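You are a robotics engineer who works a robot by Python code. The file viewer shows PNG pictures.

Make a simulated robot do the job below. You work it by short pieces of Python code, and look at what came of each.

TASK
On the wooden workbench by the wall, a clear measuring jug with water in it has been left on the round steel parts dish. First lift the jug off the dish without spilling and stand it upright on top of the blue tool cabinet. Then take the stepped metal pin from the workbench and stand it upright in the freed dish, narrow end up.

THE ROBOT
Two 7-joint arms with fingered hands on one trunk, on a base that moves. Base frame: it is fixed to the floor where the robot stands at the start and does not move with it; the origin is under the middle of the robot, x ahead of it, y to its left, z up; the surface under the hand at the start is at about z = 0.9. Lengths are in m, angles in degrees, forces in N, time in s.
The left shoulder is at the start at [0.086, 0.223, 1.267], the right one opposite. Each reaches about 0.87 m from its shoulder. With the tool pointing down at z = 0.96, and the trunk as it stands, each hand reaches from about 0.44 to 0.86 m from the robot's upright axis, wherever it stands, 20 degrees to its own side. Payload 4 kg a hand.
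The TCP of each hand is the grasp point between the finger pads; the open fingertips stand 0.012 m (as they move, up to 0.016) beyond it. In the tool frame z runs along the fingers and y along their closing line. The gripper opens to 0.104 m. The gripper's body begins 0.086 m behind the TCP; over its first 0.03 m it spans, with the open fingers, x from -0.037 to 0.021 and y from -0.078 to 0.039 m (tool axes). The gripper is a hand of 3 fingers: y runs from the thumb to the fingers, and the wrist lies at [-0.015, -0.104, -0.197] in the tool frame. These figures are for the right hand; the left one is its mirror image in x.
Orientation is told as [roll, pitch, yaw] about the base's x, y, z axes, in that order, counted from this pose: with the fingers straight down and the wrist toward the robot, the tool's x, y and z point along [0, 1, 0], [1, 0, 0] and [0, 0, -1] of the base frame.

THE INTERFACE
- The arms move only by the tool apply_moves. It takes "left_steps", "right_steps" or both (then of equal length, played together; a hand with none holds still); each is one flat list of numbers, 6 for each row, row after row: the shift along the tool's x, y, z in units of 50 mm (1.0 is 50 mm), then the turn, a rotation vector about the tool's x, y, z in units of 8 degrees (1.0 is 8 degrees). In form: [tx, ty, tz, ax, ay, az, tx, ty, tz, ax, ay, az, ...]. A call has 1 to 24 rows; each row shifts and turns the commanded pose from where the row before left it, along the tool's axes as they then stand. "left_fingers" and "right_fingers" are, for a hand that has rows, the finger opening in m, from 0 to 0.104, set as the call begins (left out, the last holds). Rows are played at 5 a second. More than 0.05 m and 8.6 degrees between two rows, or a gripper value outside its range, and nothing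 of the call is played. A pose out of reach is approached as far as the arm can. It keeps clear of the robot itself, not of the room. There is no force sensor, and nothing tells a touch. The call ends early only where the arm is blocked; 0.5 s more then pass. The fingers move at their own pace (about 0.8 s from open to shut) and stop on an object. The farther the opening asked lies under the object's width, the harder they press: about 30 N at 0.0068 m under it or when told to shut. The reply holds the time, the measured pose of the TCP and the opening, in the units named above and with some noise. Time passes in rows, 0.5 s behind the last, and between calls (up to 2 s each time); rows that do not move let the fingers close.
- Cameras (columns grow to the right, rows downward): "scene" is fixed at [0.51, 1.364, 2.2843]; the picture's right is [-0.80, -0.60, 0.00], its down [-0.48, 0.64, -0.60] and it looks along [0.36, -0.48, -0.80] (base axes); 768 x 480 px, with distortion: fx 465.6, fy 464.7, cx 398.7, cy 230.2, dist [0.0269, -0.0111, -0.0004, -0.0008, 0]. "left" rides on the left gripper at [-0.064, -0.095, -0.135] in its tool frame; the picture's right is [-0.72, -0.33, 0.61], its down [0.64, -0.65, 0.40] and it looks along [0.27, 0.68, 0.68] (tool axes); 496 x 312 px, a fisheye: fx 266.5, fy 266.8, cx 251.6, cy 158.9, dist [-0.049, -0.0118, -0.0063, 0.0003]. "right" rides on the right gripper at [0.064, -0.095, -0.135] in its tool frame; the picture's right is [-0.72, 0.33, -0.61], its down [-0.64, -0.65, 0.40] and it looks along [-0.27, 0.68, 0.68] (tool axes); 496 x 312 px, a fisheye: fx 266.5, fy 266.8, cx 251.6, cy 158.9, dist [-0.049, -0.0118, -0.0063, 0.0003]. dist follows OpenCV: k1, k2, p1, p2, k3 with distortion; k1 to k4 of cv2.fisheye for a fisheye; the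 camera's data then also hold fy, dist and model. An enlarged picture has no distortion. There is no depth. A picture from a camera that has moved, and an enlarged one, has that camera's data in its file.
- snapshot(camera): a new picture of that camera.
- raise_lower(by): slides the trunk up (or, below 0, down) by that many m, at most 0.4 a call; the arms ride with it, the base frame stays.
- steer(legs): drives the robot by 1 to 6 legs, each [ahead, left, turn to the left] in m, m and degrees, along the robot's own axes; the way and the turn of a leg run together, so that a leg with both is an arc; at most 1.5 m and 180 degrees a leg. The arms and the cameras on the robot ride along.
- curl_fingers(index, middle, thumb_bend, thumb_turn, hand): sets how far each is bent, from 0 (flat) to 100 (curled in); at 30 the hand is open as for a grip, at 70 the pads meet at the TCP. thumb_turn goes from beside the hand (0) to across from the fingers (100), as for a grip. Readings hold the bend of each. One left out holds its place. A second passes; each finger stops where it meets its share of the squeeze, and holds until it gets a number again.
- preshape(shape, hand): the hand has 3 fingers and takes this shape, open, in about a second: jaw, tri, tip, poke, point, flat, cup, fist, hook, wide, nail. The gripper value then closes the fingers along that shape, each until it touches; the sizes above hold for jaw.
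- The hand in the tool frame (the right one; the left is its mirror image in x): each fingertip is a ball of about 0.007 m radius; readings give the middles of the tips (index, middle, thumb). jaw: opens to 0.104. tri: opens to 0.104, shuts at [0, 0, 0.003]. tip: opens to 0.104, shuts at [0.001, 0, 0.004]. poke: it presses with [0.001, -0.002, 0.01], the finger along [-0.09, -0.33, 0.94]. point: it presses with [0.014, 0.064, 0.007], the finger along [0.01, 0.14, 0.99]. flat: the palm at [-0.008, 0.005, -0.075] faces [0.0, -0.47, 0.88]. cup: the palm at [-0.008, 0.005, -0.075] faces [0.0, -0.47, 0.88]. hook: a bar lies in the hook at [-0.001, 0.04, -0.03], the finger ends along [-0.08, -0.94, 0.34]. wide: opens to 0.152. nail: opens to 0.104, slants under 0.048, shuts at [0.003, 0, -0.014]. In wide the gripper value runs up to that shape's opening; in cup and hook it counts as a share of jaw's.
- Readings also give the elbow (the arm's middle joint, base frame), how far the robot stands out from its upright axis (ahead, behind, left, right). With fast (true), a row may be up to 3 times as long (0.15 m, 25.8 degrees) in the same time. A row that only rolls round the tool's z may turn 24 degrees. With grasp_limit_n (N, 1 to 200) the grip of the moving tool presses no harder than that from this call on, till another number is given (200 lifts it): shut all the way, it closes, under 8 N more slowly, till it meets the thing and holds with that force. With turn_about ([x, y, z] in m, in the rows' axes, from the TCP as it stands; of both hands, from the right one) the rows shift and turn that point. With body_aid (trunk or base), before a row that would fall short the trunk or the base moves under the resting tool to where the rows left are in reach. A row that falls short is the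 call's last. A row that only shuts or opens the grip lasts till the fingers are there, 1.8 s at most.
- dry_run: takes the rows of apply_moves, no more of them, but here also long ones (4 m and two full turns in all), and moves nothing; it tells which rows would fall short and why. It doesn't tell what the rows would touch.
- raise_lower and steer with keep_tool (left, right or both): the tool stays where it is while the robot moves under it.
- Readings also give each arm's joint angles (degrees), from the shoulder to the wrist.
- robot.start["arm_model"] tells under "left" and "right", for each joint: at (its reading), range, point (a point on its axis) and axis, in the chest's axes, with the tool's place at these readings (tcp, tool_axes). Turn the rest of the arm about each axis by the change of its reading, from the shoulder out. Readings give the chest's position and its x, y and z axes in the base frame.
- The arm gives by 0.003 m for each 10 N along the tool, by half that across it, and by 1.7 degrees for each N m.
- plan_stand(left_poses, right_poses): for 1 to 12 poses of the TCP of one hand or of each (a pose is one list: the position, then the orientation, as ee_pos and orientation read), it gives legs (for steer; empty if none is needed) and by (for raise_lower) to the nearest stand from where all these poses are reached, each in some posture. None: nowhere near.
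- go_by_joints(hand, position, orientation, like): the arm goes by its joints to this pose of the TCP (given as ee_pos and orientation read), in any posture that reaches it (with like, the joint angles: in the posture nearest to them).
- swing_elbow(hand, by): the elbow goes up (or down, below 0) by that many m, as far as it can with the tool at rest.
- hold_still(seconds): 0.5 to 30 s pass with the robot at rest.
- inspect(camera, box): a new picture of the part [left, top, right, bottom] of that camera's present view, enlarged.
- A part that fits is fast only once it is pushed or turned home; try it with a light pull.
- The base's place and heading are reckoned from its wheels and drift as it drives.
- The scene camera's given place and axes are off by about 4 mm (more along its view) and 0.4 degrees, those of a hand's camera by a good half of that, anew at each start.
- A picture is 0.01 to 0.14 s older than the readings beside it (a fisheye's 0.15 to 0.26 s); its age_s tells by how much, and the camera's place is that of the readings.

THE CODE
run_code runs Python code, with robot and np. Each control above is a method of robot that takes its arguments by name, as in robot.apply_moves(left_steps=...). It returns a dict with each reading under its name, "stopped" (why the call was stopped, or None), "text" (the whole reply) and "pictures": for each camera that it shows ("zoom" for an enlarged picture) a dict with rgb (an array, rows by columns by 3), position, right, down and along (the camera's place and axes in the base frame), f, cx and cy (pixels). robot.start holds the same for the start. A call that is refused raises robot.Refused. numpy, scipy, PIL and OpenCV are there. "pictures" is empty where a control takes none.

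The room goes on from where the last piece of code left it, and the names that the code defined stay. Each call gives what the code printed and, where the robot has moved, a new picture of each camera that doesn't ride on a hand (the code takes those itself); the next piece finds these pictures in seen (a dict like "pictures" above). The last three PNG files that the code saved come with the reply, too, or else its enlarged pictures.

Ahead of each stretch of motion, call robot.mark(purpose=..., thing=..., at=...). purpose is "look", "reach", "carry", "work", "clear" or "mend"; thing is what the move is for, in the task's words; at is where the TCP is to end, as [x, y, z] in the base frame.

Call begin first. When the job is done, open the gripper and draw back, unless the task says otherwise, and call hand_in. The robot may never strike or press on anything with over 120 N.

Request:
begin()

```text
The code runs in /workdir/runs/start0.
time_s: 0.0
left_ee_pos: [0.569, 0.2376, 1.1974]
left_orientation: [0.0, 0.1, 0.0]
left_grip_width: 0.1036
left_shape: jaw
left_bend: [30.0, 30.0, 30.0, 97.0]
left_fingertips: [[-0.0064, 0.0581, 0.0032], [0.0105, 0.059, 0.0027], [-0.0001, -0.0585, 0.0013]]
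left_joint angles: [50.0, 49.7, -10.0, 114.3, 51.3, -110.0, 39.1]
left_elbow: [0.311, 0.4261, 1.1712]
right_ee_pos: [0.6114, -0.1576, 1.2427]
right_orientation: [0.0, 0.0, 0.0]
right_grip_width: 0.1035
right_shape: jaw
right_bend: [30.0, 30.0, 30.0, 97.0]
right_fingertips: [[0.0059, 0.0577, 0.0027], [-0.0109, 0.0588, 0.0041], [-0.0001, -0.0594, 0.0027]]
right_joint angles: [83.4, 62.1, -51.4, 102.7, -109.2, 89.5, -123.9]
right_elbow: [0.3364, -0.4239, 1.3296]
trunk travel left (down, up): [-0.675, 0.265]
robot x, y, heading: [0.0011, 0.0032, 0.1]
stands out: [0.687, 0.335, 0.509, 0.495]
chest position: [0.0038, -0.0008, 1.2584]
chest axes: [[1.0, 0.0, -0.0028], [0.0, 1.0, -0.0002], [0.0028, 0.0002, 1.0]]
at 0 s; pictures: scene
```

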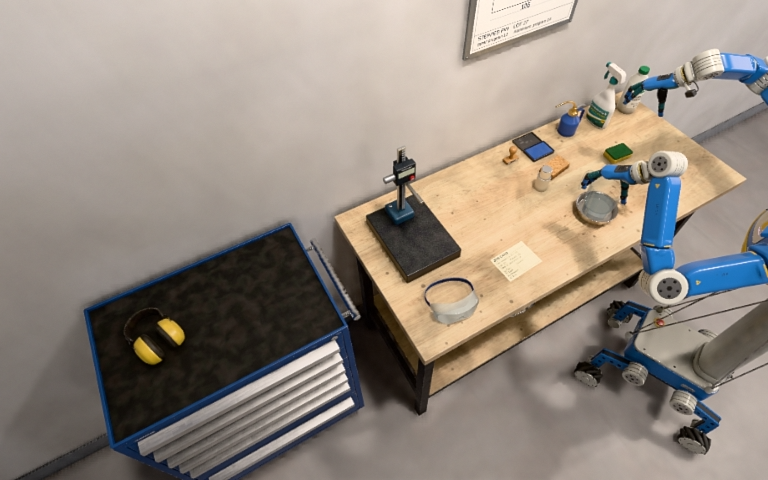

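```python
import numpy as np, cv2
from PIL import Image
print(robot.start.keys())
print(robot.start['arm_model'])
print({k:v for k,v in robot.start['pictures']['scene'].items() if k!='rgb'})
def save(p,name,scale=1):
    im=Image.fromarray(p['rgb'])
    if scale!=1: im=im.resize((im.width*scale,im.height*scale),Image.LANCZOS)
    im.save(name)
z=robot.inspect(camera='scene',box=[490,120,660,240]); print(z['text']); save(z['pictures']['zoom'],'z1.png')
l=robot.snapshot(camera='left'); print(l['text']); save(l['pictures']['left'],'l.png',2)
r=robot.snapshot(camera='right'); save(r['pictures']['right'],'r.png',2)
```

```text
dict_keys(['stopped', 'text', 'time_s', 'left_ee_pos', 'left_orientation', 'left_grip_width', 'left_shape', 'left_bend', 'left_fingertips', 'left_joint angles', 'left_elbow', 'right_ee_pos', 'right_orientation', 'right_grip_width', 'right_shape', 'right_bend', 'right_fingertips', 'right_joint angles', 'right_elbow', 'trunk travel left (down, up)', 'robot x, y, heading', 'stands out', 'chest position', 'chest axes', 'pictures', 'arm_model'])
{'left': {'at': [49.95, 49.67, -10.03, 114.29, 51.27, -109.98, 39.07], 'range': [[-66.0, 170.0], [-23.0, 147.0], [-147.0, 147.0], [2.0, 144.0], [-164.0, 164.0], [-115.0, 115.0], [-172.0, 172.0]], 'point': [[0.0664, 0.1547, 0.0011], [0.0822, 0.2225, 0.0082], [0.1443, 0.2872, -0.0262], [0.3103, 0.4277, -0.0877], [0.3751, 0.3812, -0.0168], [0.4567, 0.2524, 0.1385], [0.49, 0.2524, 0.0947]], 'axis': [[0.0008, -0.9553, -0.2957], [0.6414, -0.2264, 0.7331], [-0.6468, -0.6735, 0.3579], [0.2947, -0.6535, -0.6972], [-0.3751, 0.592, -0.7134], [-0.5013, -0.7768, -0.381], [-0.6047, -0.0005, 0.7965]], 'slides': [False, False, False, False, False, False, False], 'tcp': [0.5619, 0.2374, -0.0584], 'tool_axes': [[-0.0008, 1.0, 0.0], [1.0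, 0.0008, 0.0036], [0.0036, 0.0, -1.0]]}, 'right': {'at': [83.42, 62.11, -51.45, 102.73, -109.23, 89.51, -123.89], 'range': [[-66.0, 170.0], [-23.0, 147.0], [-147.0, 147.0], [2.0, 144.0], [-164.0, 164.0], [-115.0, 115.0], [-172.0, 172.0]], 'point': [[0.0664, -0.1553, 0.001], [0.0869, -0.2199, 0.0186], [0.1544, -0.2869, 0.0313], [0.3305, -0.4226, 0.0722], [0.4011, -0.3535, 0.1124], [0.4987, -0.1728, 0.1844], [0.532, -0.1728, 0.1406]], 'axis': [[-0.0008, -0.9554, 0.2953], [-0.1119, -0.2934, -0.9494], [0.7031, -0.6986, 0.133], [-0.3502, -0.1773, 0.9198], [0.4488, 0.8301, 0.3309], [-0.661, 0.5575, -0.5023], [0.6053, 0.0004, -0.796]], 'slides': [False, False, False, False, False, False, False], 'tcp': [0.604, -0.1576, -0.0124], 'tool_axes': [[-0.0003, 1.0, 0.0003], [1.0, 0.0003, 0.0044], [0.0044, 0.0003, -1.0]]}}
{'position': array([0.51  , 1.364 , 2.2843]), 'right': array([-0.8024, -0.5968,  0.    ]), 'down': array([-0.4791,  0.6441, -0.5963]), 'along': array([ 0.3559, -0.4785, -0.8028]), 'f': 465.6, 'cx': 398.7, 'cy': 230.2, 'fy': 464.7, 'dist': array([ 0.0269, -0.0111, -0.0004, -0.0008,  0.    ]), 'model': 'radial', 'age_s': 0.037}
4.00 times; it has an f, cx and cy of its own
taken
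at 0 s; pictures: z1.png, l.png, r.png
```

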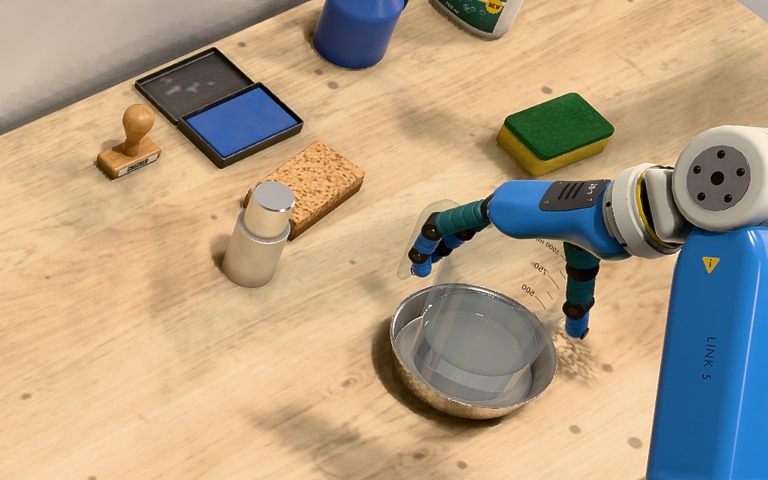

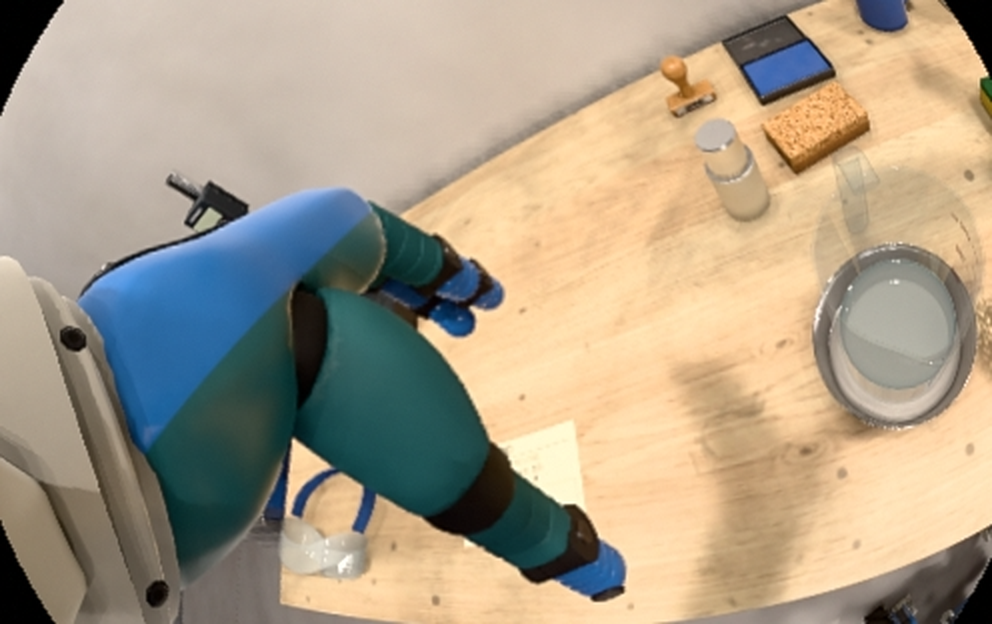

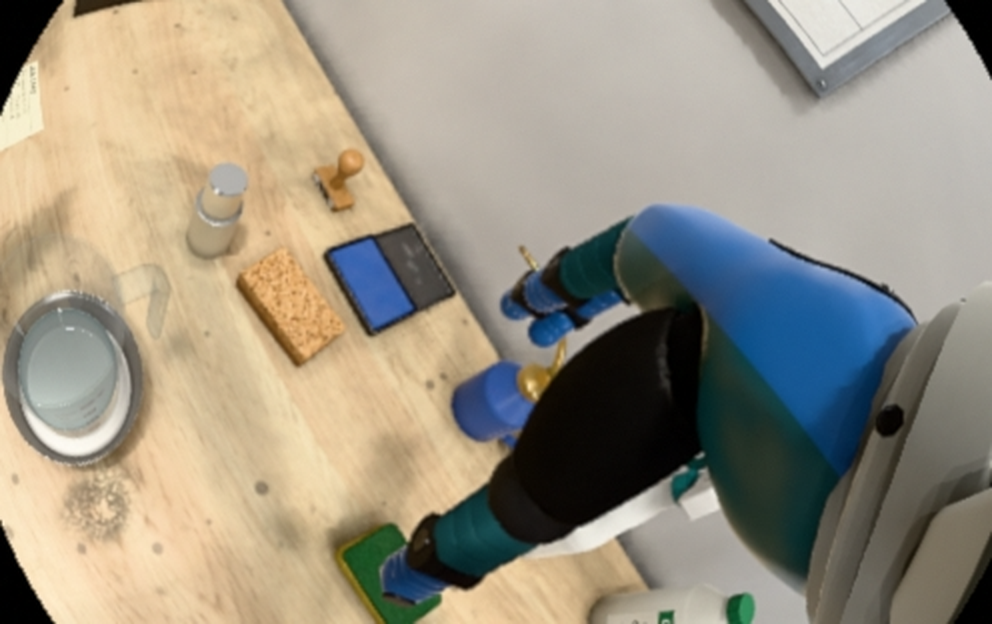

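```python
S0=robot.snapshot(camera='scene')['pictures']['scene']; L0=l['pictures']['left']; R0=r['pictures']['right']
zs=robot.inspect(camera='scene',box=[560,155,640,235]); print(zs['text']); ZS=zs['pictures']['zoom']; save(ZS,'zs.png')
zl=robot.inspect(camera='left',box=[376,60,496,225]); print(zl['text']); ZL=zl['pictures']['zoom']; save(ZL,'zl.png')
zr=robot.inspect(camera='right',box=[0,105,120,245]); print(zr['text']); ZR=zr['pictures']['zoom']; save(ZR,'zr.png')
for p in (ZS,ZL,ZR,L0,R0): print(p['rgb'].shape,{k:v for k,v in p.items() if k!='rgb'})
```

```text
6.01 times; it has an f, cx and cy of its own
1.53 times; it has an f, cx and cy of its own
1.47 times; it has an f, cx and cy of its own
(480, 768, 3) {'position': array([0.51  , 1.364 , 2.2843]), 'right': array([-0.8024, -0.5968,  0.    ]), 'down': array([-0.4791,  0.6441, -0.5963]), 'along': array([ 0.3559, -0.4785, -0.8028]), 'f': 2798.0, 'cx': -820.6, 'cy': 450.9, 'age_s': 0.037}
(496, 496, 3) {'position': array([0.4741, 0.1746, 1.3322]), 'right': array([-0.3268, -0.7202, -0.612 ]), 'down': array([-0.6541,  0.6397, -0.4036]), 'along': array([ 0.6822,  0.2684, -0.6801]), 'f': 408.8, 'cx': -209.4, 'cy': 303.1, 'age_s': 0.209}
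(496, 496, 3) {'position': array([ 0.5183, -0.0916,  1.377 ]), 'right': array([ 0.3267, -0.7189,  0.6136]), 'down': array([-0.6535, -0.6408, -0.4029]), 'along': array([ 0.6828, -0.2693, -0.6791]), 'f': 391.3, 'cx': 710.1, 'cy': 196.8, 'age_s': 0.177}
(312, 496, 3) {'position': array([0.4741, 0.1746, 1.3322]), 'right': array([-0.3268, -0.7202, -0.612 ]), 'down': array([-0.6541,  0.6397, -0.4036]), 'along': array([ 0.6822,  0.2684, -0.6801]), 'f': 266.5, 'cx': 251.6, 'cy': 158.9, 'fy': 266.8, 'dist': array([-0.049 , -0.0118, -0.0063,  0.0003]), 'model': 'fisheye', 'age_s': 0.209}
(312, 496, 3) {'position': array([ 0.5183, -0.0916,  1.377 ]), 'right': array([ 0.3267, -0.7189,  0.6136]), 'down': array([-0.6535, -0.6408, -0.4029]), 'along': array([ 0.6828, -0.2693, -0.6791]), 'f': 266.5, 'cx': 251.6, 'cy': 158.9, 'fy': 266.8, 'dist': array([-0.049 , -0.0118, -0.0063,  0.0003]), 'model': 'fisheye', 'age_s': 0.177}
at 0 s; pictures: zs.png, zl.png, zr.png
```

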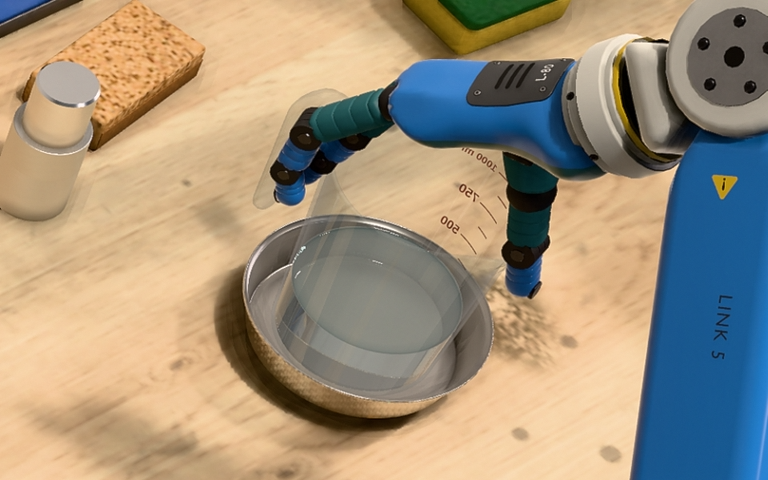

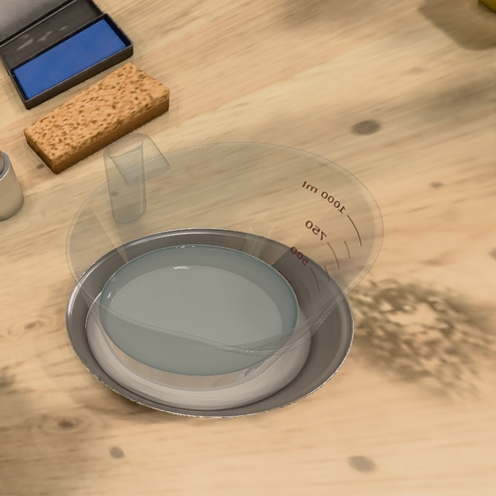

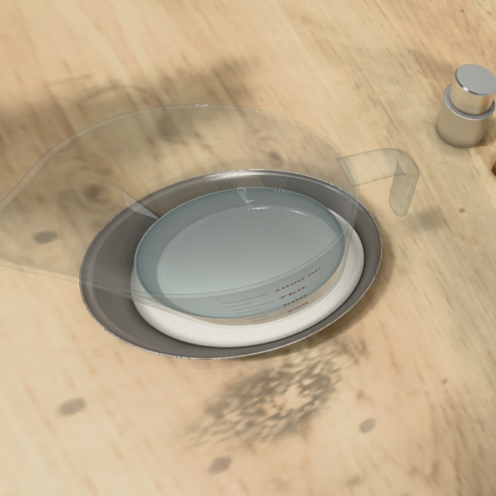

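```python
def ray(p,u,v):
    x=(u-p['cx'])/p['f']; y=(v-p['cy'])/p.get('fy',p['f'])
    m=p.get('model')
    if m=='fisheye':
        td=np.hypot(x,y); k=p['dist']; t=td
        for _ in range(30): t=td/(1+k[0]*t**2+k[1]*t**4+k[2]*t**6+k[3]*t**8)
        s=np.sin(t)/max(td,1e-9); d=np.array([x*s,y*s,np.cos(t)])
    elif m=='radial':
        q=cv2.undistortPoints(np.array([[[x,y]]],float),np.eye(3),np.array(p['dist'],float))[0,0]; d=np.array([q[0],q[1],1])
    else: d=np.array([x,y,1.])
    d=d[0]*p['right']+d[1]*p['down']+d[2]*p['along']
    return np.array(p['position']),d/np.linalg.norm(d)
def proj(p,X):
    X=np.atleast_2d(X)-p['position']; c=np.stack([X@p['right'],X@p['down'],X@p['along']],1)
    m=p.get('model')
    if m=='fisheye':
        rr=np.hypot(c[:,0],c[:,1]); t=np.arctan2(rr,c[:,2]); k=p['dist']
        td=t*(1+k[0]*t**2+k[1]*t**4+k[2]*t**6+k[3]*t**8); x=c[:,0]/rr*td; y=c[:,1]/rr*td
    elif m=='radial':
        q=cv2.projectPoints(c,np.zeros(3),np.zeros(3),np.eye(3),np.array(p['dist'],float))[0][:,0]; x,y=q[:,0],q[:,1]
    else: x=c[:,0]/c[:,2]; y=c[:,1]/c[:,2]
    return np.stack([x*p['f']+p['cx'],y*p.get('fy',p['f'])+p['cy']],1)
def onz(p,u,v,z):
    o,d=ray(p,u,v); return o+d*(z-o[2])/d[2]
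def tri(*obs):
    A=np.zeros((3,3));b=np.zeros(3);rs=[]
    for p,u,v in obs:
        o,d=ray(p,u,v);M=np.eye(3)-np.outer(d,d);A+=M;b+=M@o;rs.append((o,M))
    X=np.linalg.solve(A,b)
    return X.round(4),[round(float(np.linalg.norm(M@(X-o))),4) for o,M in rs]
def virt(p,target,f=900,w=900,h=700):
    # rectified view toward target
    a=np.array(target)-p['position'];a/=np.linalg.norm(a)
    rt=np.cross(a,[0,0,1.]);rt/=np.linalg.norm(rt);dn=np.cross(a,rt)
    uu,vv=np.meshgrid(np.arange(w),np.arange(h))
    D=((uu-w/2)/f)[...,None]*rt+((vv-h/2)/f)[...,None]*dn+a
    q=proj(p,D.reshape(-1,3)+p['position']).reshape(h,w,2).astype(np.float32)
    im=cv2.remap(p['rgb'],q[...,0],q[...,1],cv2.INTER_CUBIC)
    return dict(rgb=im,position=p['position'],right=rt,down=dn,along=a,f=f,cx=w/2,cy=h/2)
print('pin top',tri((ZS,68,84),(L0,715/2,135/2),(R0,228/2,180/2)))
print('handle tip',tri((ZS,263,203),(ZL,128,217),(ZR,400,210)))
print('knot',tri((ZS,610,453),(ZL,361,464),(ZR,71,407)))
print('knot',tri((ZS,519,434),(ZR,46,237)))
za=robot.inspect(camera='left',box=[405,65,455,125]); print(za['text']); ZL2=za['pictures']['zoom']; save(ZL2,'zl.png',2)
za=robot.inspect(camera='right',box=[45,120,100,180]); print(za['text']); ZR2=za['pictures']['zoom']; save(ZR2,'zr.png',2)
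za=robot.inspect(camera='scene',box=[70,200,380,480]); print(za['text']); ZC=za['pictures']['zoom']; save(ZC,'zc.png',2)
```

```text
pin top (array([0.7938, 0.0491, 1.0105]), [0.0064, 0.0045, 0.004])
handle tip (array([0.6638, 0.0107, 0.9548]), [0.0043, 0.0054, 0.0027])
knot (array([0.4514, 0.048 , 0.9242]), [0.0344, 0.0178, 0.0194])
knot (array([0.5003, 0.1089, 0.9803]), [0.0318, 0.0318])
4.27 times; it has an f, cx and cy of its own
4.62 times; it has an f, cx and cy of its own
1.72 times; it has an f, cx and cy of its own
at 0 s; pictures: zl.png, zr.png, zc.png
```

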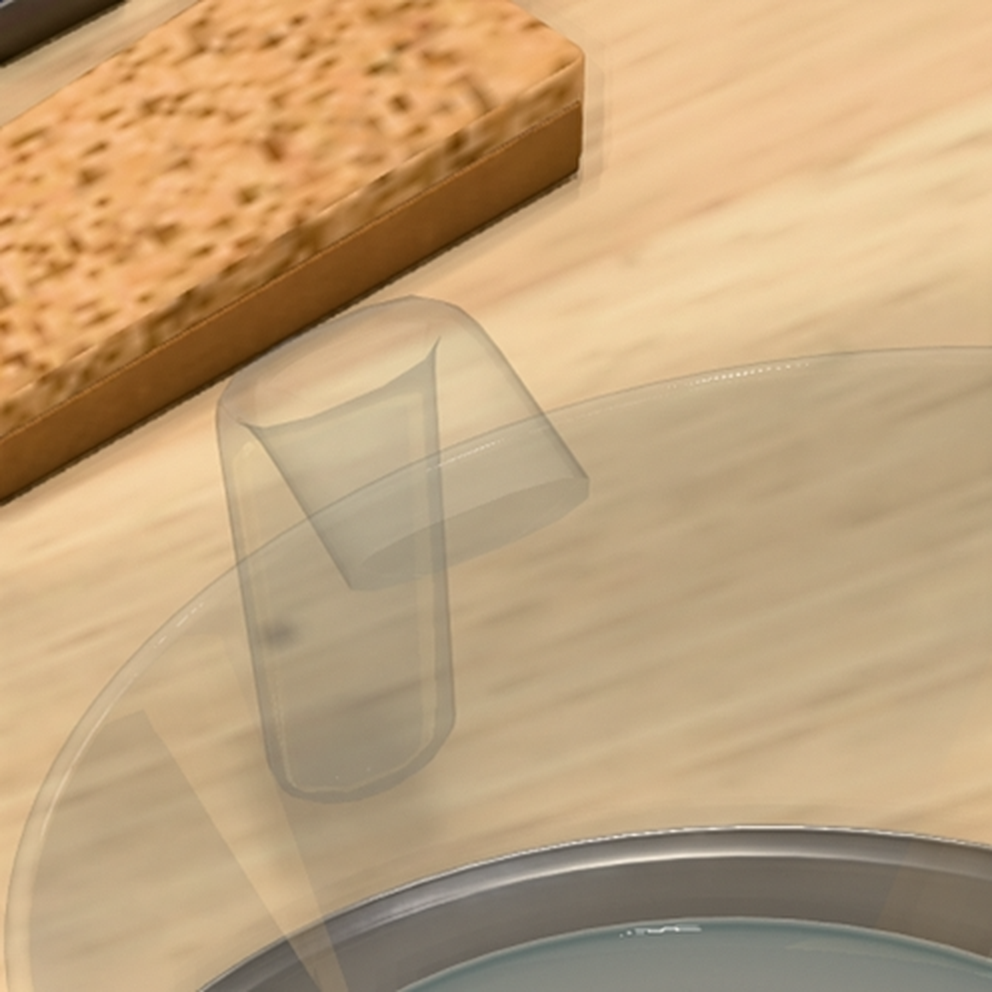

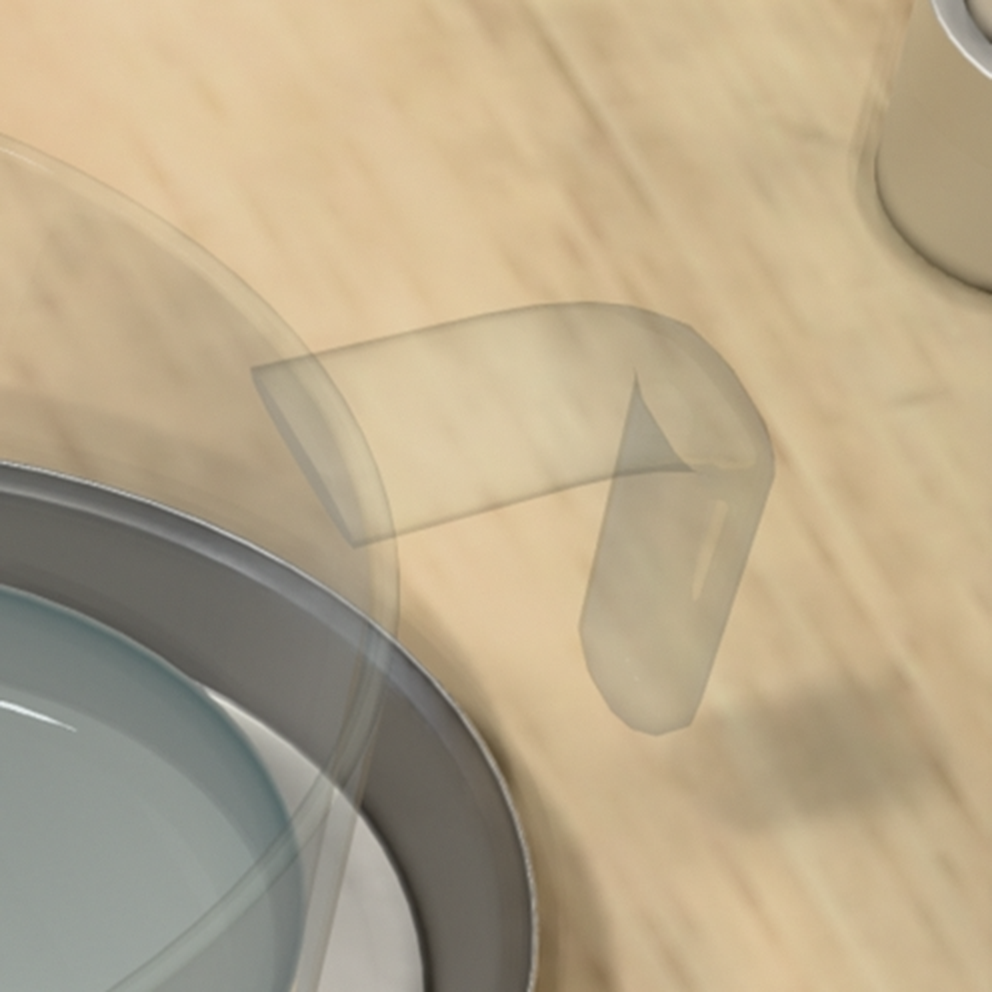

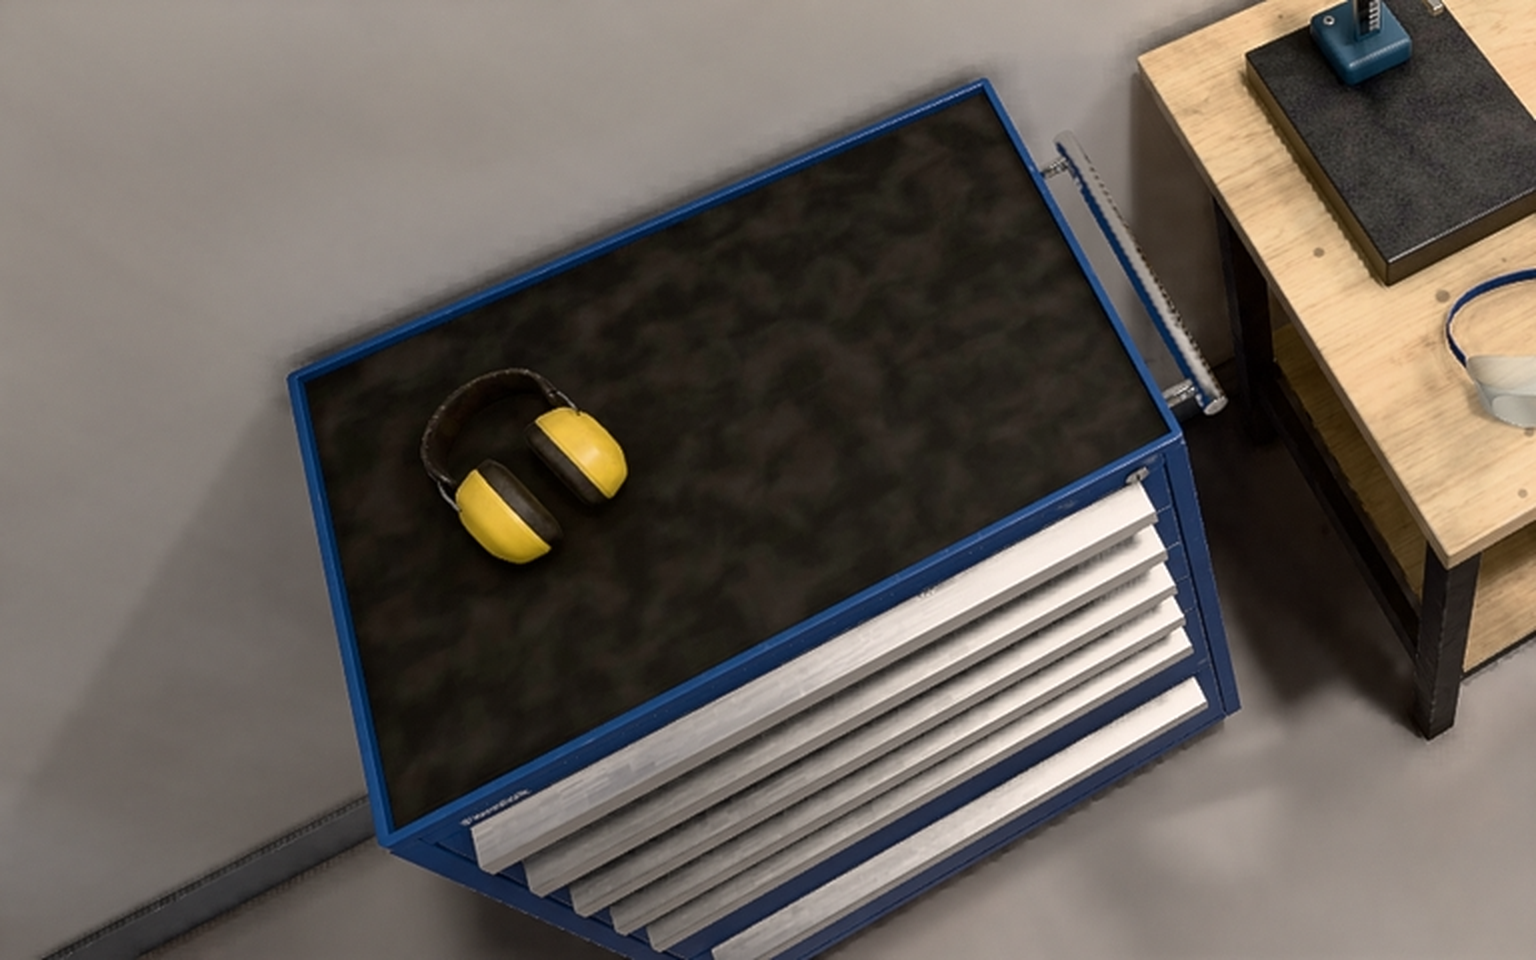

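```python
def zoom(cam,box,name=None,scale=1):
    z=robot.inspect(camera=cam,box=box); p=z['pictures']['zoom']
    if name: save(p,name,scale)
    return p
PS=zoom('scene',[495,125,580,200],'a.png',2)
PL=zoom('left',[325,5,440,120],'b.png',2)
PR=zoom('right',[85,70,235,190],'c.png',2)
```

```text
at 0 s; pictures: a.png, b.png, c.png
```

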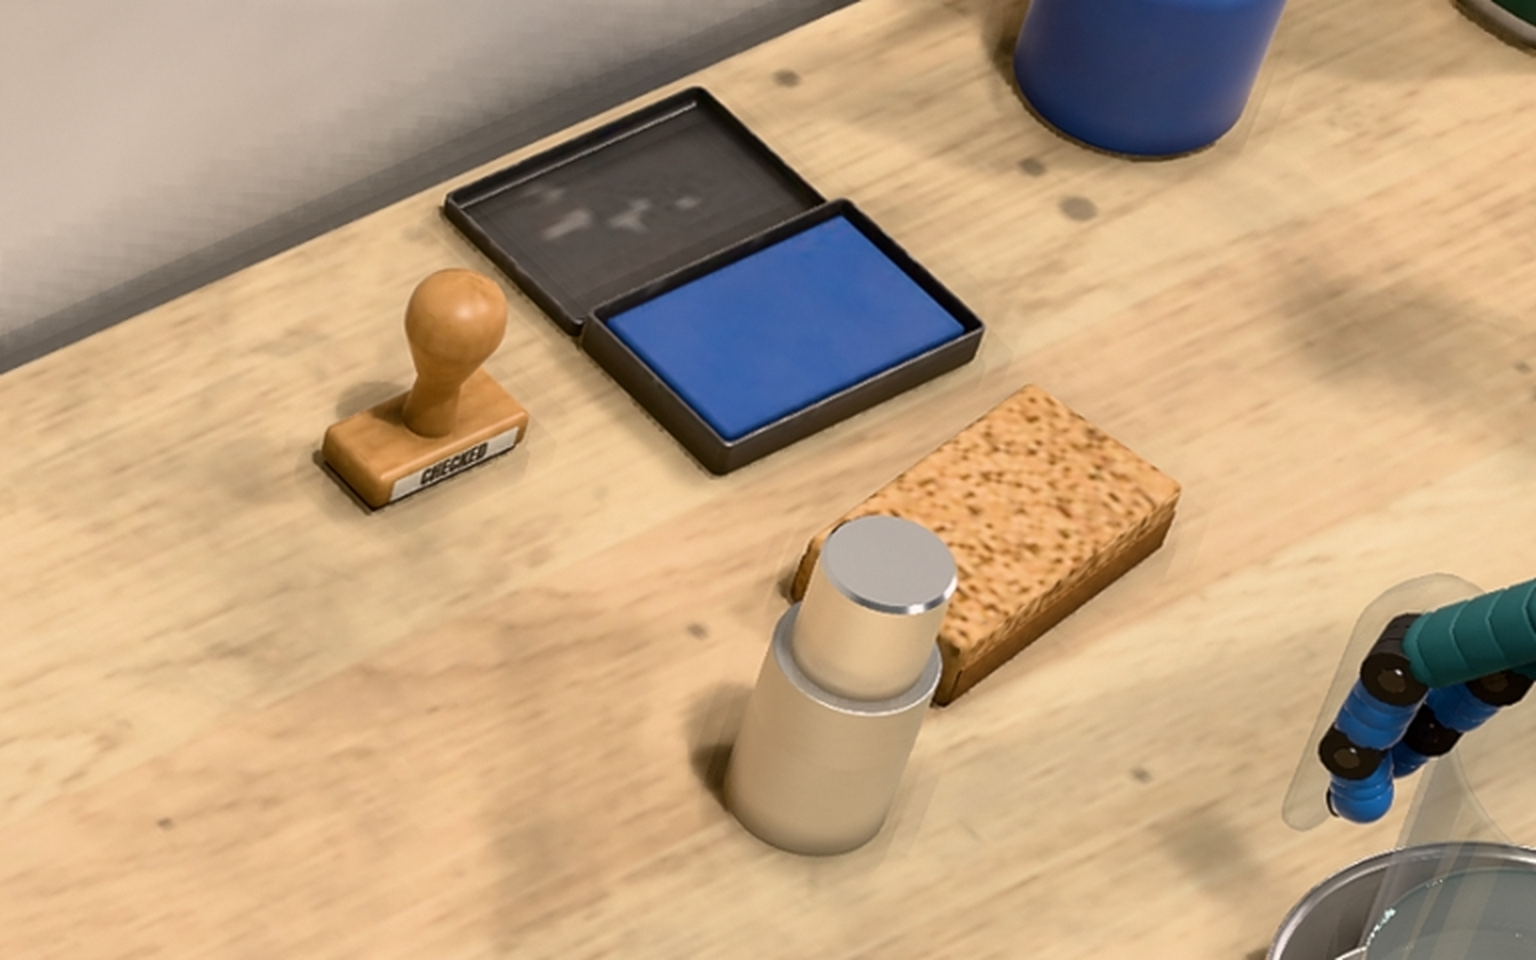

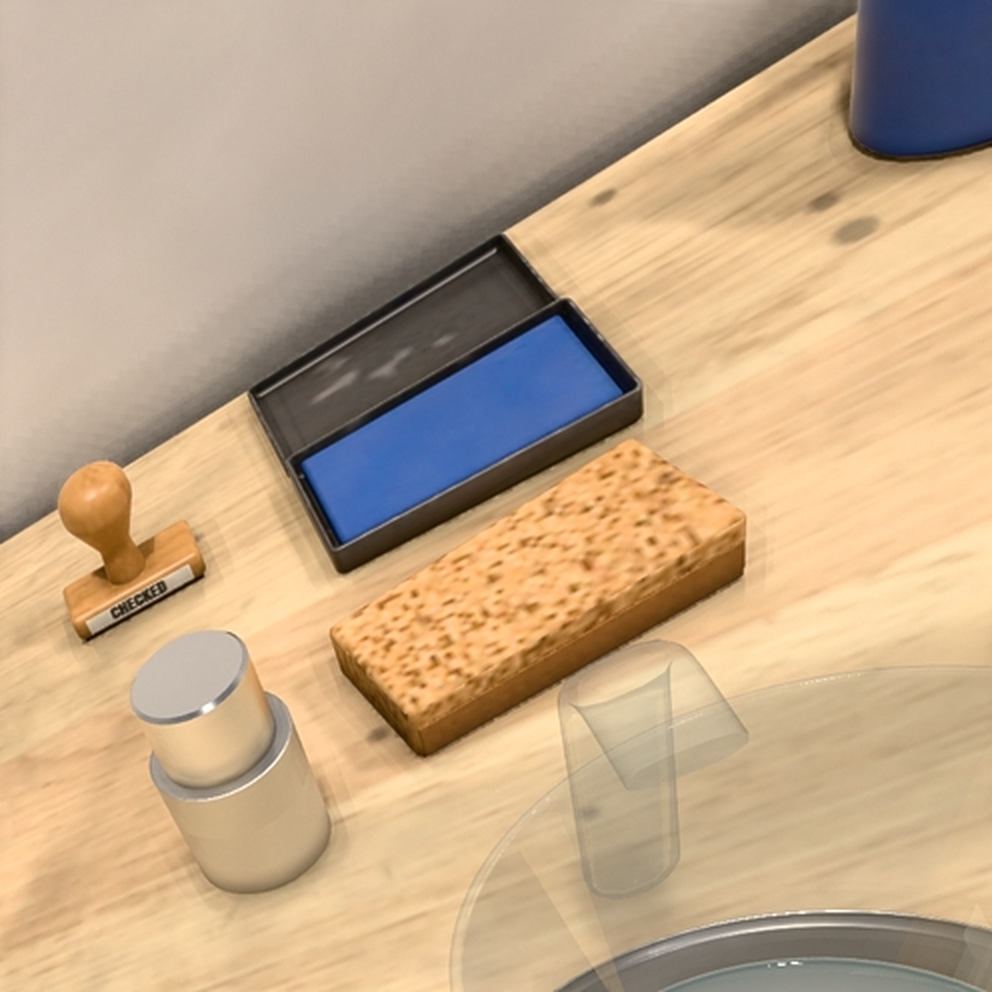

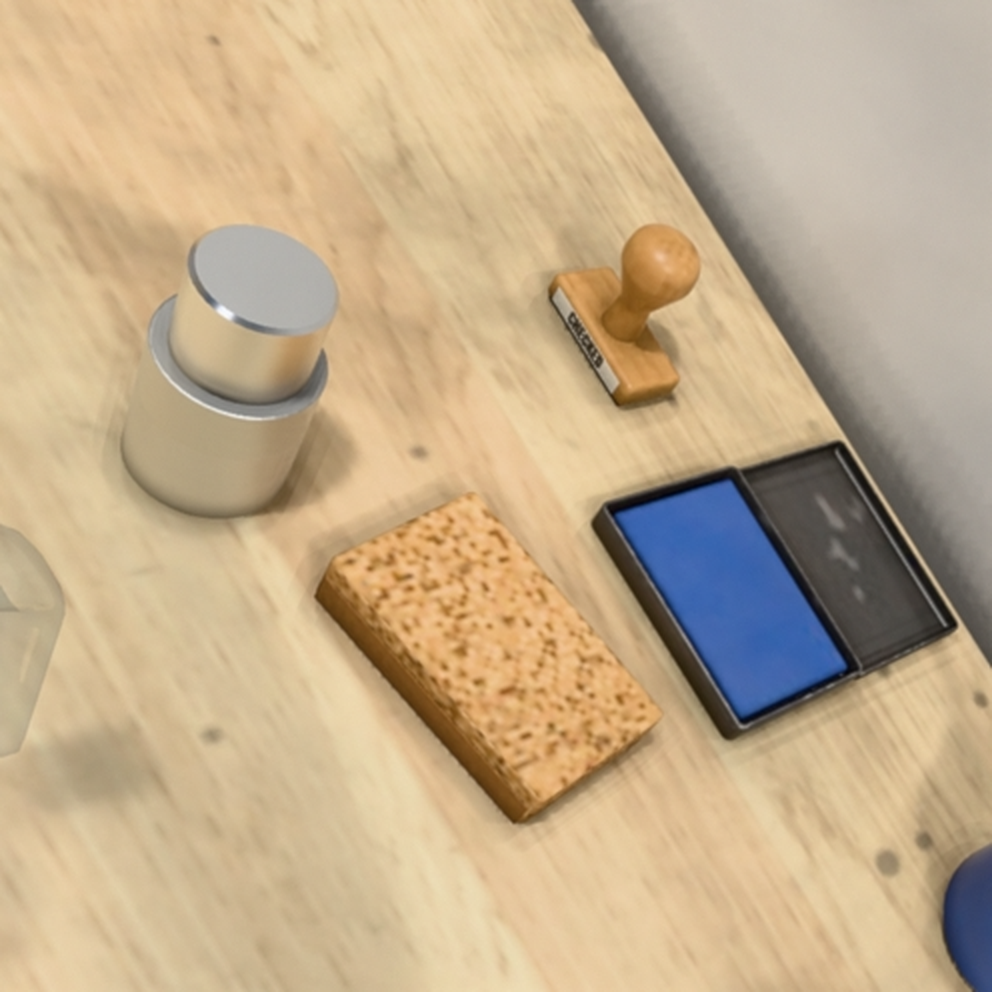

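```python
h=lambda p,u,v:(p,(u-.5)/2,(v-.5)/2)
F={
'k1':[h(PS,1078,208),h(PL,855,230),h(PR,887,862)],
'k2':[h(PS,1031,166),h(PL,823,202),h(PR,924,841)],
'k3':[h(PS,787,77),h(PL,603,197),h(PR,981,699)],
'k4':[h(PS,1140,774),h(PL,589,813),h(PR,211,736)],
'k5':[h(PS,697,630),h(PR,418,452)],
'k6':[h(PS,166,823),h(PR,213,40)],
'pin':[h(PS,890,561),h(PL,190,675),h(PR,264,277)],
'stamp':[h(PS,456,316),h(PL,95,497),h(PR,661,262)],
'ink1':[h(PS,731,440),h(PL,339,543),h(PR,613,514)],
'ink2':[h(PS,964,329),h(PL,623,393),h(PR,745,721)],
'kA':[(ZS,610,453),(ZL,116,453)],
'kB':[(ZS,519,434),],
}
for k,o in F.items():
    if len(o)>1:
        print(k,tri(*o), tri(*o[-2:]))
for u,v in [(610,453),(519,434),(568,342)]: print(onz(ZS,u,v,.9))
for u,v in [(116,453),(361,464),(366,127)]: print('L',onz(ZL,u,v,.9))
for u,v in [(46,237),(71,407),(220,465),(367,426)]: print('R',onz(ZR,u,v,.9))
```

```text
k1 (array([ 0.8372, -0.2359,  0.9133]), [0.0086, 0.0053, 0.0038]) (array([ 0.839 , -0.2364,  0.9053]), [0.0005, 0.0005])
k2 (array([ 0.8588, -0.2464,  0.912 ]), [0.009, 0.0052, 0.0042]) (array([ 0.8605, -0.2466,  0.9043]), [0.0007, 0.0007])
k3 (array([ 0.9446, -0.238 ,  0.9112]), [0.0094, 0.0049, 0.0049]) (array([ 0.9453, -0.237 ,  0.9049]), [0.0009, 0.0009])
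k4 (array([ 0.7148, -0.0191,  0.9118]), [0.0056, 0.0051, 0.0026]) (array([ 0.7179, -0.0187,  0.9007]), [0.0007, 0.0007])
k5 (array([0.8516, 0.0048, 0.9118]), [0.0049, 0.0049]) (array([0.8516, 0.0048, 0.9118]), [0.0049, 0.0049])
k6 (array([0.9462, 0.1717, 0.9074]), [0.0052, 0.0052]) (array([0.9462, 0.1717, 0.9074]), [0.0052, 0.0052])
pin (array([0.7934, 0.049 , 1.0118]), [0.0067, 0.0043, 0.0034]) (array([0.795 , 0.051 , 1.0054]), [0.001, 0.001])
stamp (array([ 0.959 , -0.009 ,  0.9697]), [0.0079, 0.0033, 0.0053]) (array([ 0.9584, -0.007 ,  0.9658]), [0.0019, 0.0019])
ink1 (array([ 0.8782, -0.0597,  0.9243]), [0.0068, 0.0047, 0.0044]) (array([ 0.8824, -0.0592,  0.9154]), [0.0021, 0.0021])
ink2 (array([ 0.8409, -0.1513,  0.9229]), [0.0075, 0.0052, 0.0036]) (array([ 0.8445, -0.1519,  0.9135]), [0.0012, 0.0012])
kA (array([0.468 , 0.1704, 1.0756]), [0.0422, 0.0422]) (array([0.468 , 0.1704, 1.0756]), [0.0422, 0.0422])
[0.41569375 0.01432413 0.9       ]
[0.46605339 0.03352999 0.9       ]
[ 0.46796868 -0.05609564  0.9       ]
L [0.53398048 0.15149754 0.9       ]
L [0.46612607 0.05084938 0.9       ]
L [ 0.63336792 -0.14801208  0.9       ]
R [0.53486891 0.14798914 0.9       ]
R [0.46756631 0.04931841 0.9       ]
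R [ 0.47006733 -0.03849595  0.9       ]
R [ 0.52275176 -0.09629268  0.9       ]
at 0 s; pictures: none, as the robot has not moved
```

```python
HS=zoom('scene',[610,65,690,125],'a.png',2)
JL=zoom('left',[400,72,496,218],'b.png',2)
JR=zoom('right',[0,118,90,236],'c.png',2)
```

```text
at 0 s; pictures: a.png, b.png, c.png
```

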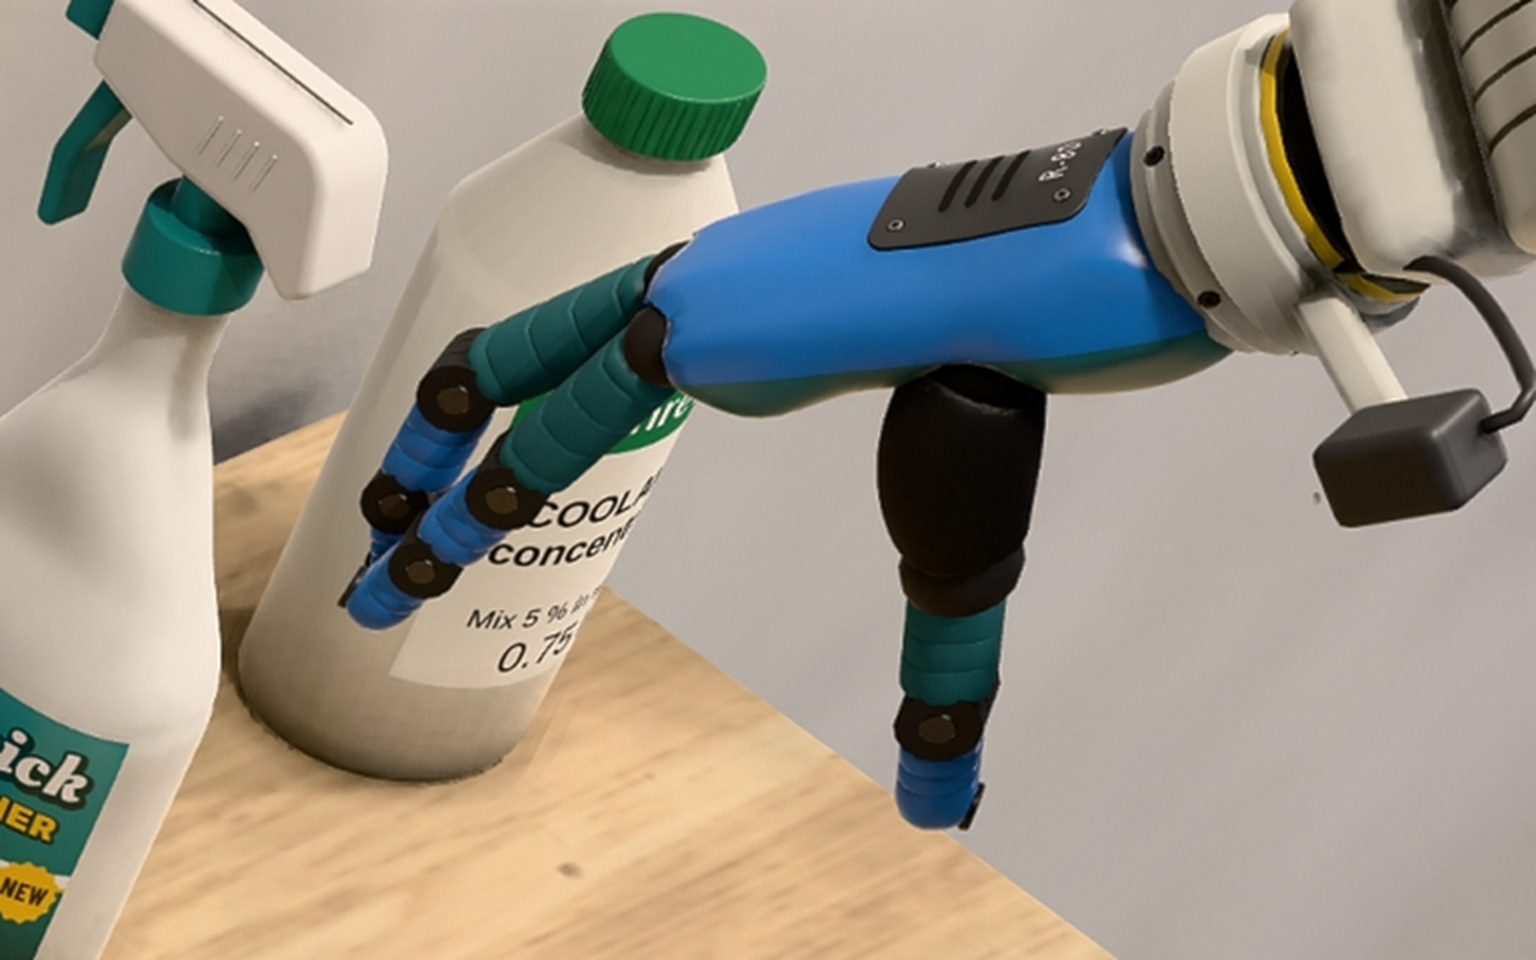

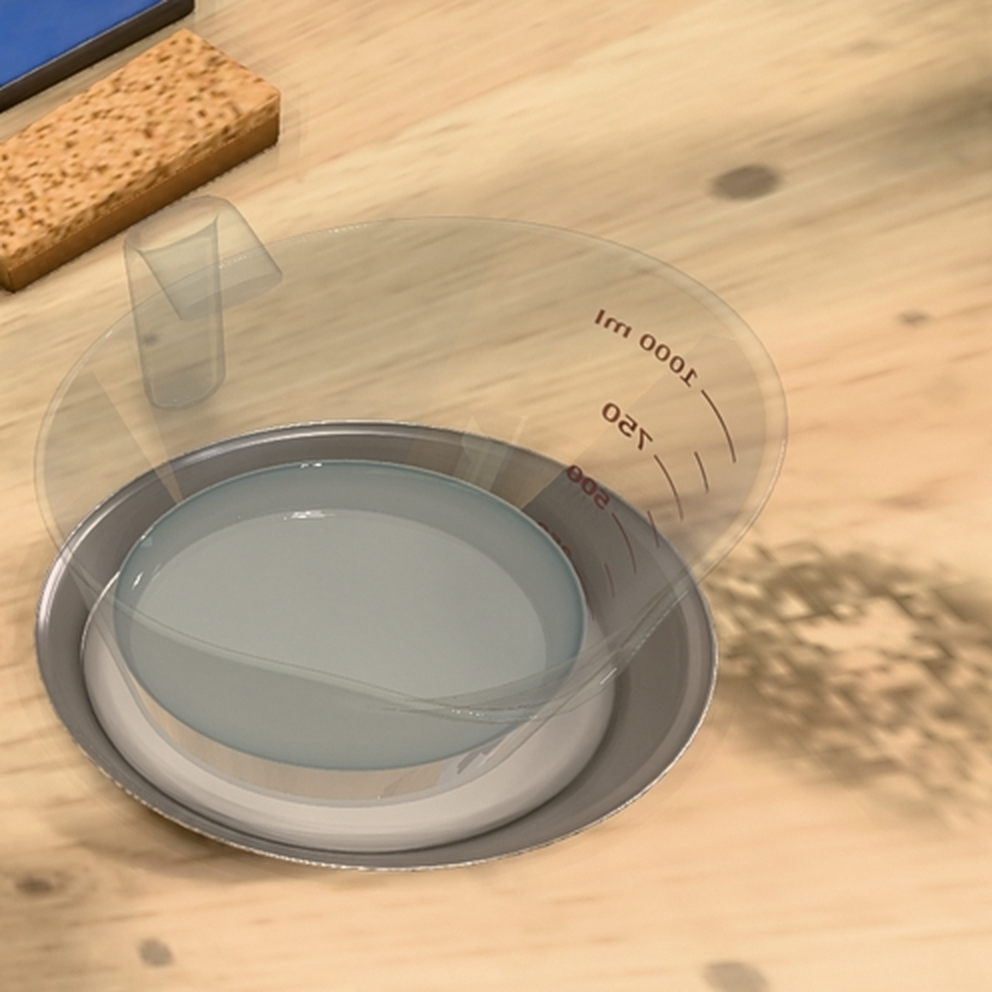

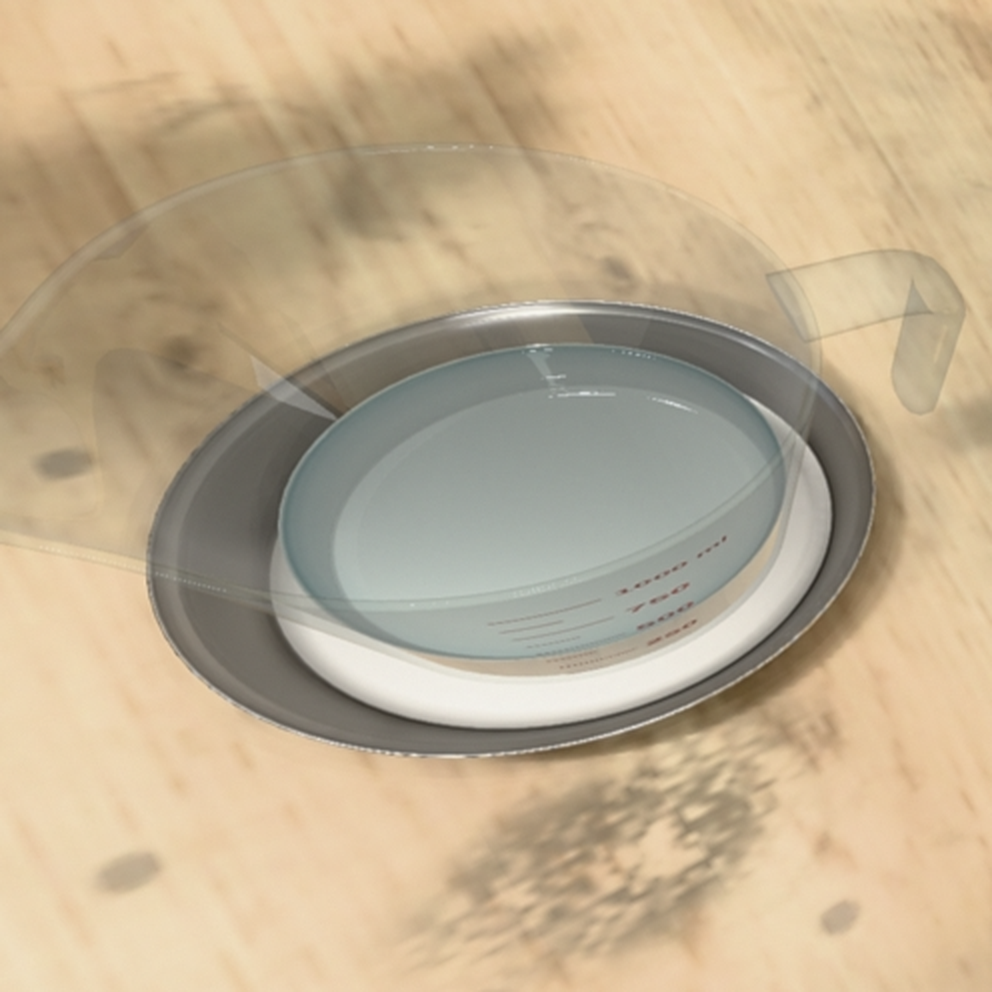

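```python
from scipy.optimize import least_squares
from scipy.spatial.transform import Rotation as Rot
for p in (S0,ZS,PS,HS,ZC): p['cam']='S'
for p in (L0,ZL,ZL2,PL,JL): p['cam']='L'
for p in (R0,ZR,ZR2,PR,JR): p['cam']='R'
F.pop('kA',None);F.pop('kB',None)
F['kA']=[h(JL,155,953),h(JR,63,464)]
F['kB']=[(ZS,519,434),h(JL,735,977),h(JR,128,872)]
F['kC']=[h(JL,914,318),h(JR,841,916)]
F['kD']=[h(JL,745,182),(R0,262/2,488/2)]
F['kE']=[h(JL,35,885),h(JR,183,355)]
F['kF']=[(ZS,568,342),(ZR,220,465)]
F['hin1']=[h(ZL2,350,588),h(ZR2,252,370)]
F['hin2']=[h(ZL2,588,487),h(ZR2,355,547)]
ontab=[k for k in F if k[0]=='k']
st=robot.start
def Rt(o): return Rot.from_euler('xyz',o,degrees=True).as_matrix()@np.array([[0,1,0],[1,0,0],[0,0,-1.]]).T
known=[(h(HS,937,795),np.array(st['right_ee_pos'])+Rt(st['right_orientation'])@np.array(st['right_fingertips'][2])),
       (h(HS,378,600),np.array(st['right_ee_pos'])+Rt(st['right_orientation'])@np.array(st['right_fingertips'][0])),
       ((ZS,523,281),np.array(st['left_ee_pos'])+Rt(st['left_orientation'])@np.array(st['left_fingertips'][2])),
       ((ZS,290,193),np.array(st['left_ee_pos'])+Rt(st['left_orientation'])@np.array(st['left_fingertips'][1]))]
for (p,u,v),X in known: print(X,proj(p,X),u,v)
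def corr(p,c):
    q=dict(p);Rm=Rot.from_rotvec(c[3:]).as_matrix()
    q['position']=p['position']+c[:3]
    for k in('right','down','along'): q[k]=Rm@p[k]
    return q
names=list(F)
X0=np.array([tri(*F[k])[0] for k in names])
def res(x):
    C={'S':x[0:6],'L':x[6:12],'R':x[12:18]};zt=x[18];X=x[19:].reshape(-1,3);r=[]
    for i,k in enumerate(names):
        for p,u,v in F[k]:
            o,d=ray(corr(p,C[p['cam']]),u,v);e=X[i]-o;r+=list((e-d*(e@d))/0.0008)
        if k in ontab:r.append((X[i,2]-zt)/0.0002)
    for (p,u,v),Xk in known:
        o,d=ray(corr(p,C['S']),u,v);e=Xk-o;r+=list((e-d*(e@d))/0.002)
    r+=list(C['S'][:3]/0.004)+list(C['S'][3:]/0.006)
    for c in 'LR': r+=list(C[c][:3]/0.0025)+list(C[c][3:]/0.004)
    return np.array(r)
sol=least_squares(res,np.r_[np.zeros(18),.9,X0.ravel()],loss='soft_l1')
x=sol.x;CC={'S':x[0:6],'L':x[6:12],'R':x[12:18]}
np.set_printoptions(suppress=True,precision=4,linewidth=150)
print(CC,x[18],sol.cost)
for k,X in zip(names,x[19:].reshape(-1,3)):print(k,X,tri(*[(corr(p,CC[p['cam']]),u,v) for p,u,v in F[k]])[1])
```

```text
[ 0.552  -0.1577  1.24  ] [[448.3036529  425.66193032]] 468.25 397.25
[ 0.6691 -0.1517  1.24  ] [[174.11264651 326.64279769]] 188.75 299.75
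[0.51049782 0.2375     1.1962021 ] [[510.12922057 298.42788772]] 523 281
[0.6279952  0.2481     1.19459703] [[281.2100655  208.87004333]] 290 193
{'S': array([-0.    , -0.0026, -0.001 ,  0.0071,  0.0016,  0.0018]), 'L': array([ 0.0006,  0.0008, -0.0007, -0.0005,  0.0014, -0.    ]), 'R': array([-0.0011, -0.0012,  0.0042,  0.0034, -0.0006, -0.0012])} 0.9007914574139392 101.89936319560758
k1 [ 0.8429 -0.2392  0.9008] [0.0002, 0.0003, 0.0002]
k2 [ 0.8642 -0.249   0.9008] [0.0003, 0.0002, 0.0001]
k3 [ 0.9502 -0.2397  0.9008] [0.0002, 0.0003, 0.0002]
k4 [ 0.7184 -0.0179  0.9008] [0.0003, 0.0003, 0.0001]
k5 [0.8563 0.009  0.9008] [0.0001, 0.0001]
k6 [0.9499 0.1785 0.9008] [0.0, 0.0]
pin [0.7971 0.0519 1.0046] [0.0005, 0.0007, 0.0005]
stamp [ 0.9636 -0.0068  0.9627] [0.0003, 0.0007, 0.0005]
ink1 [ 0.8831 -0.0587  0.9149] [0.0008, 0.0012, 0.0008]
ink2 [ 0.8461 -0.1523  0.9119] [0.0005, 0.0006, 0.0005]
kA [0.5341 0.1513 0.9008] [0.0, 0.0]
kB [0.4667 0.0511 0.9008] [0.0002, 0.0001, 0.0001]
kC [ 0.5658 -0.1163  0.9008] [0.0204, 0.0204]
kD [ 0.6334 -0.1464  0.9008] [0.0003, 0.0003]
kE [0.5699 0.1648 0.9008] [0.0001, 0.0001]
kF [ 0.4688 -0.0374  0.9008] [0.0002, 0.0002]
hin1 [0.6358 0.0392 1.0462] [0.0007, 0.0007]
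hin2 [0.6271 0.0183 1.0462] [0.0, 0.0]
at 0 s; pictures: none, as the robot has not moved
```

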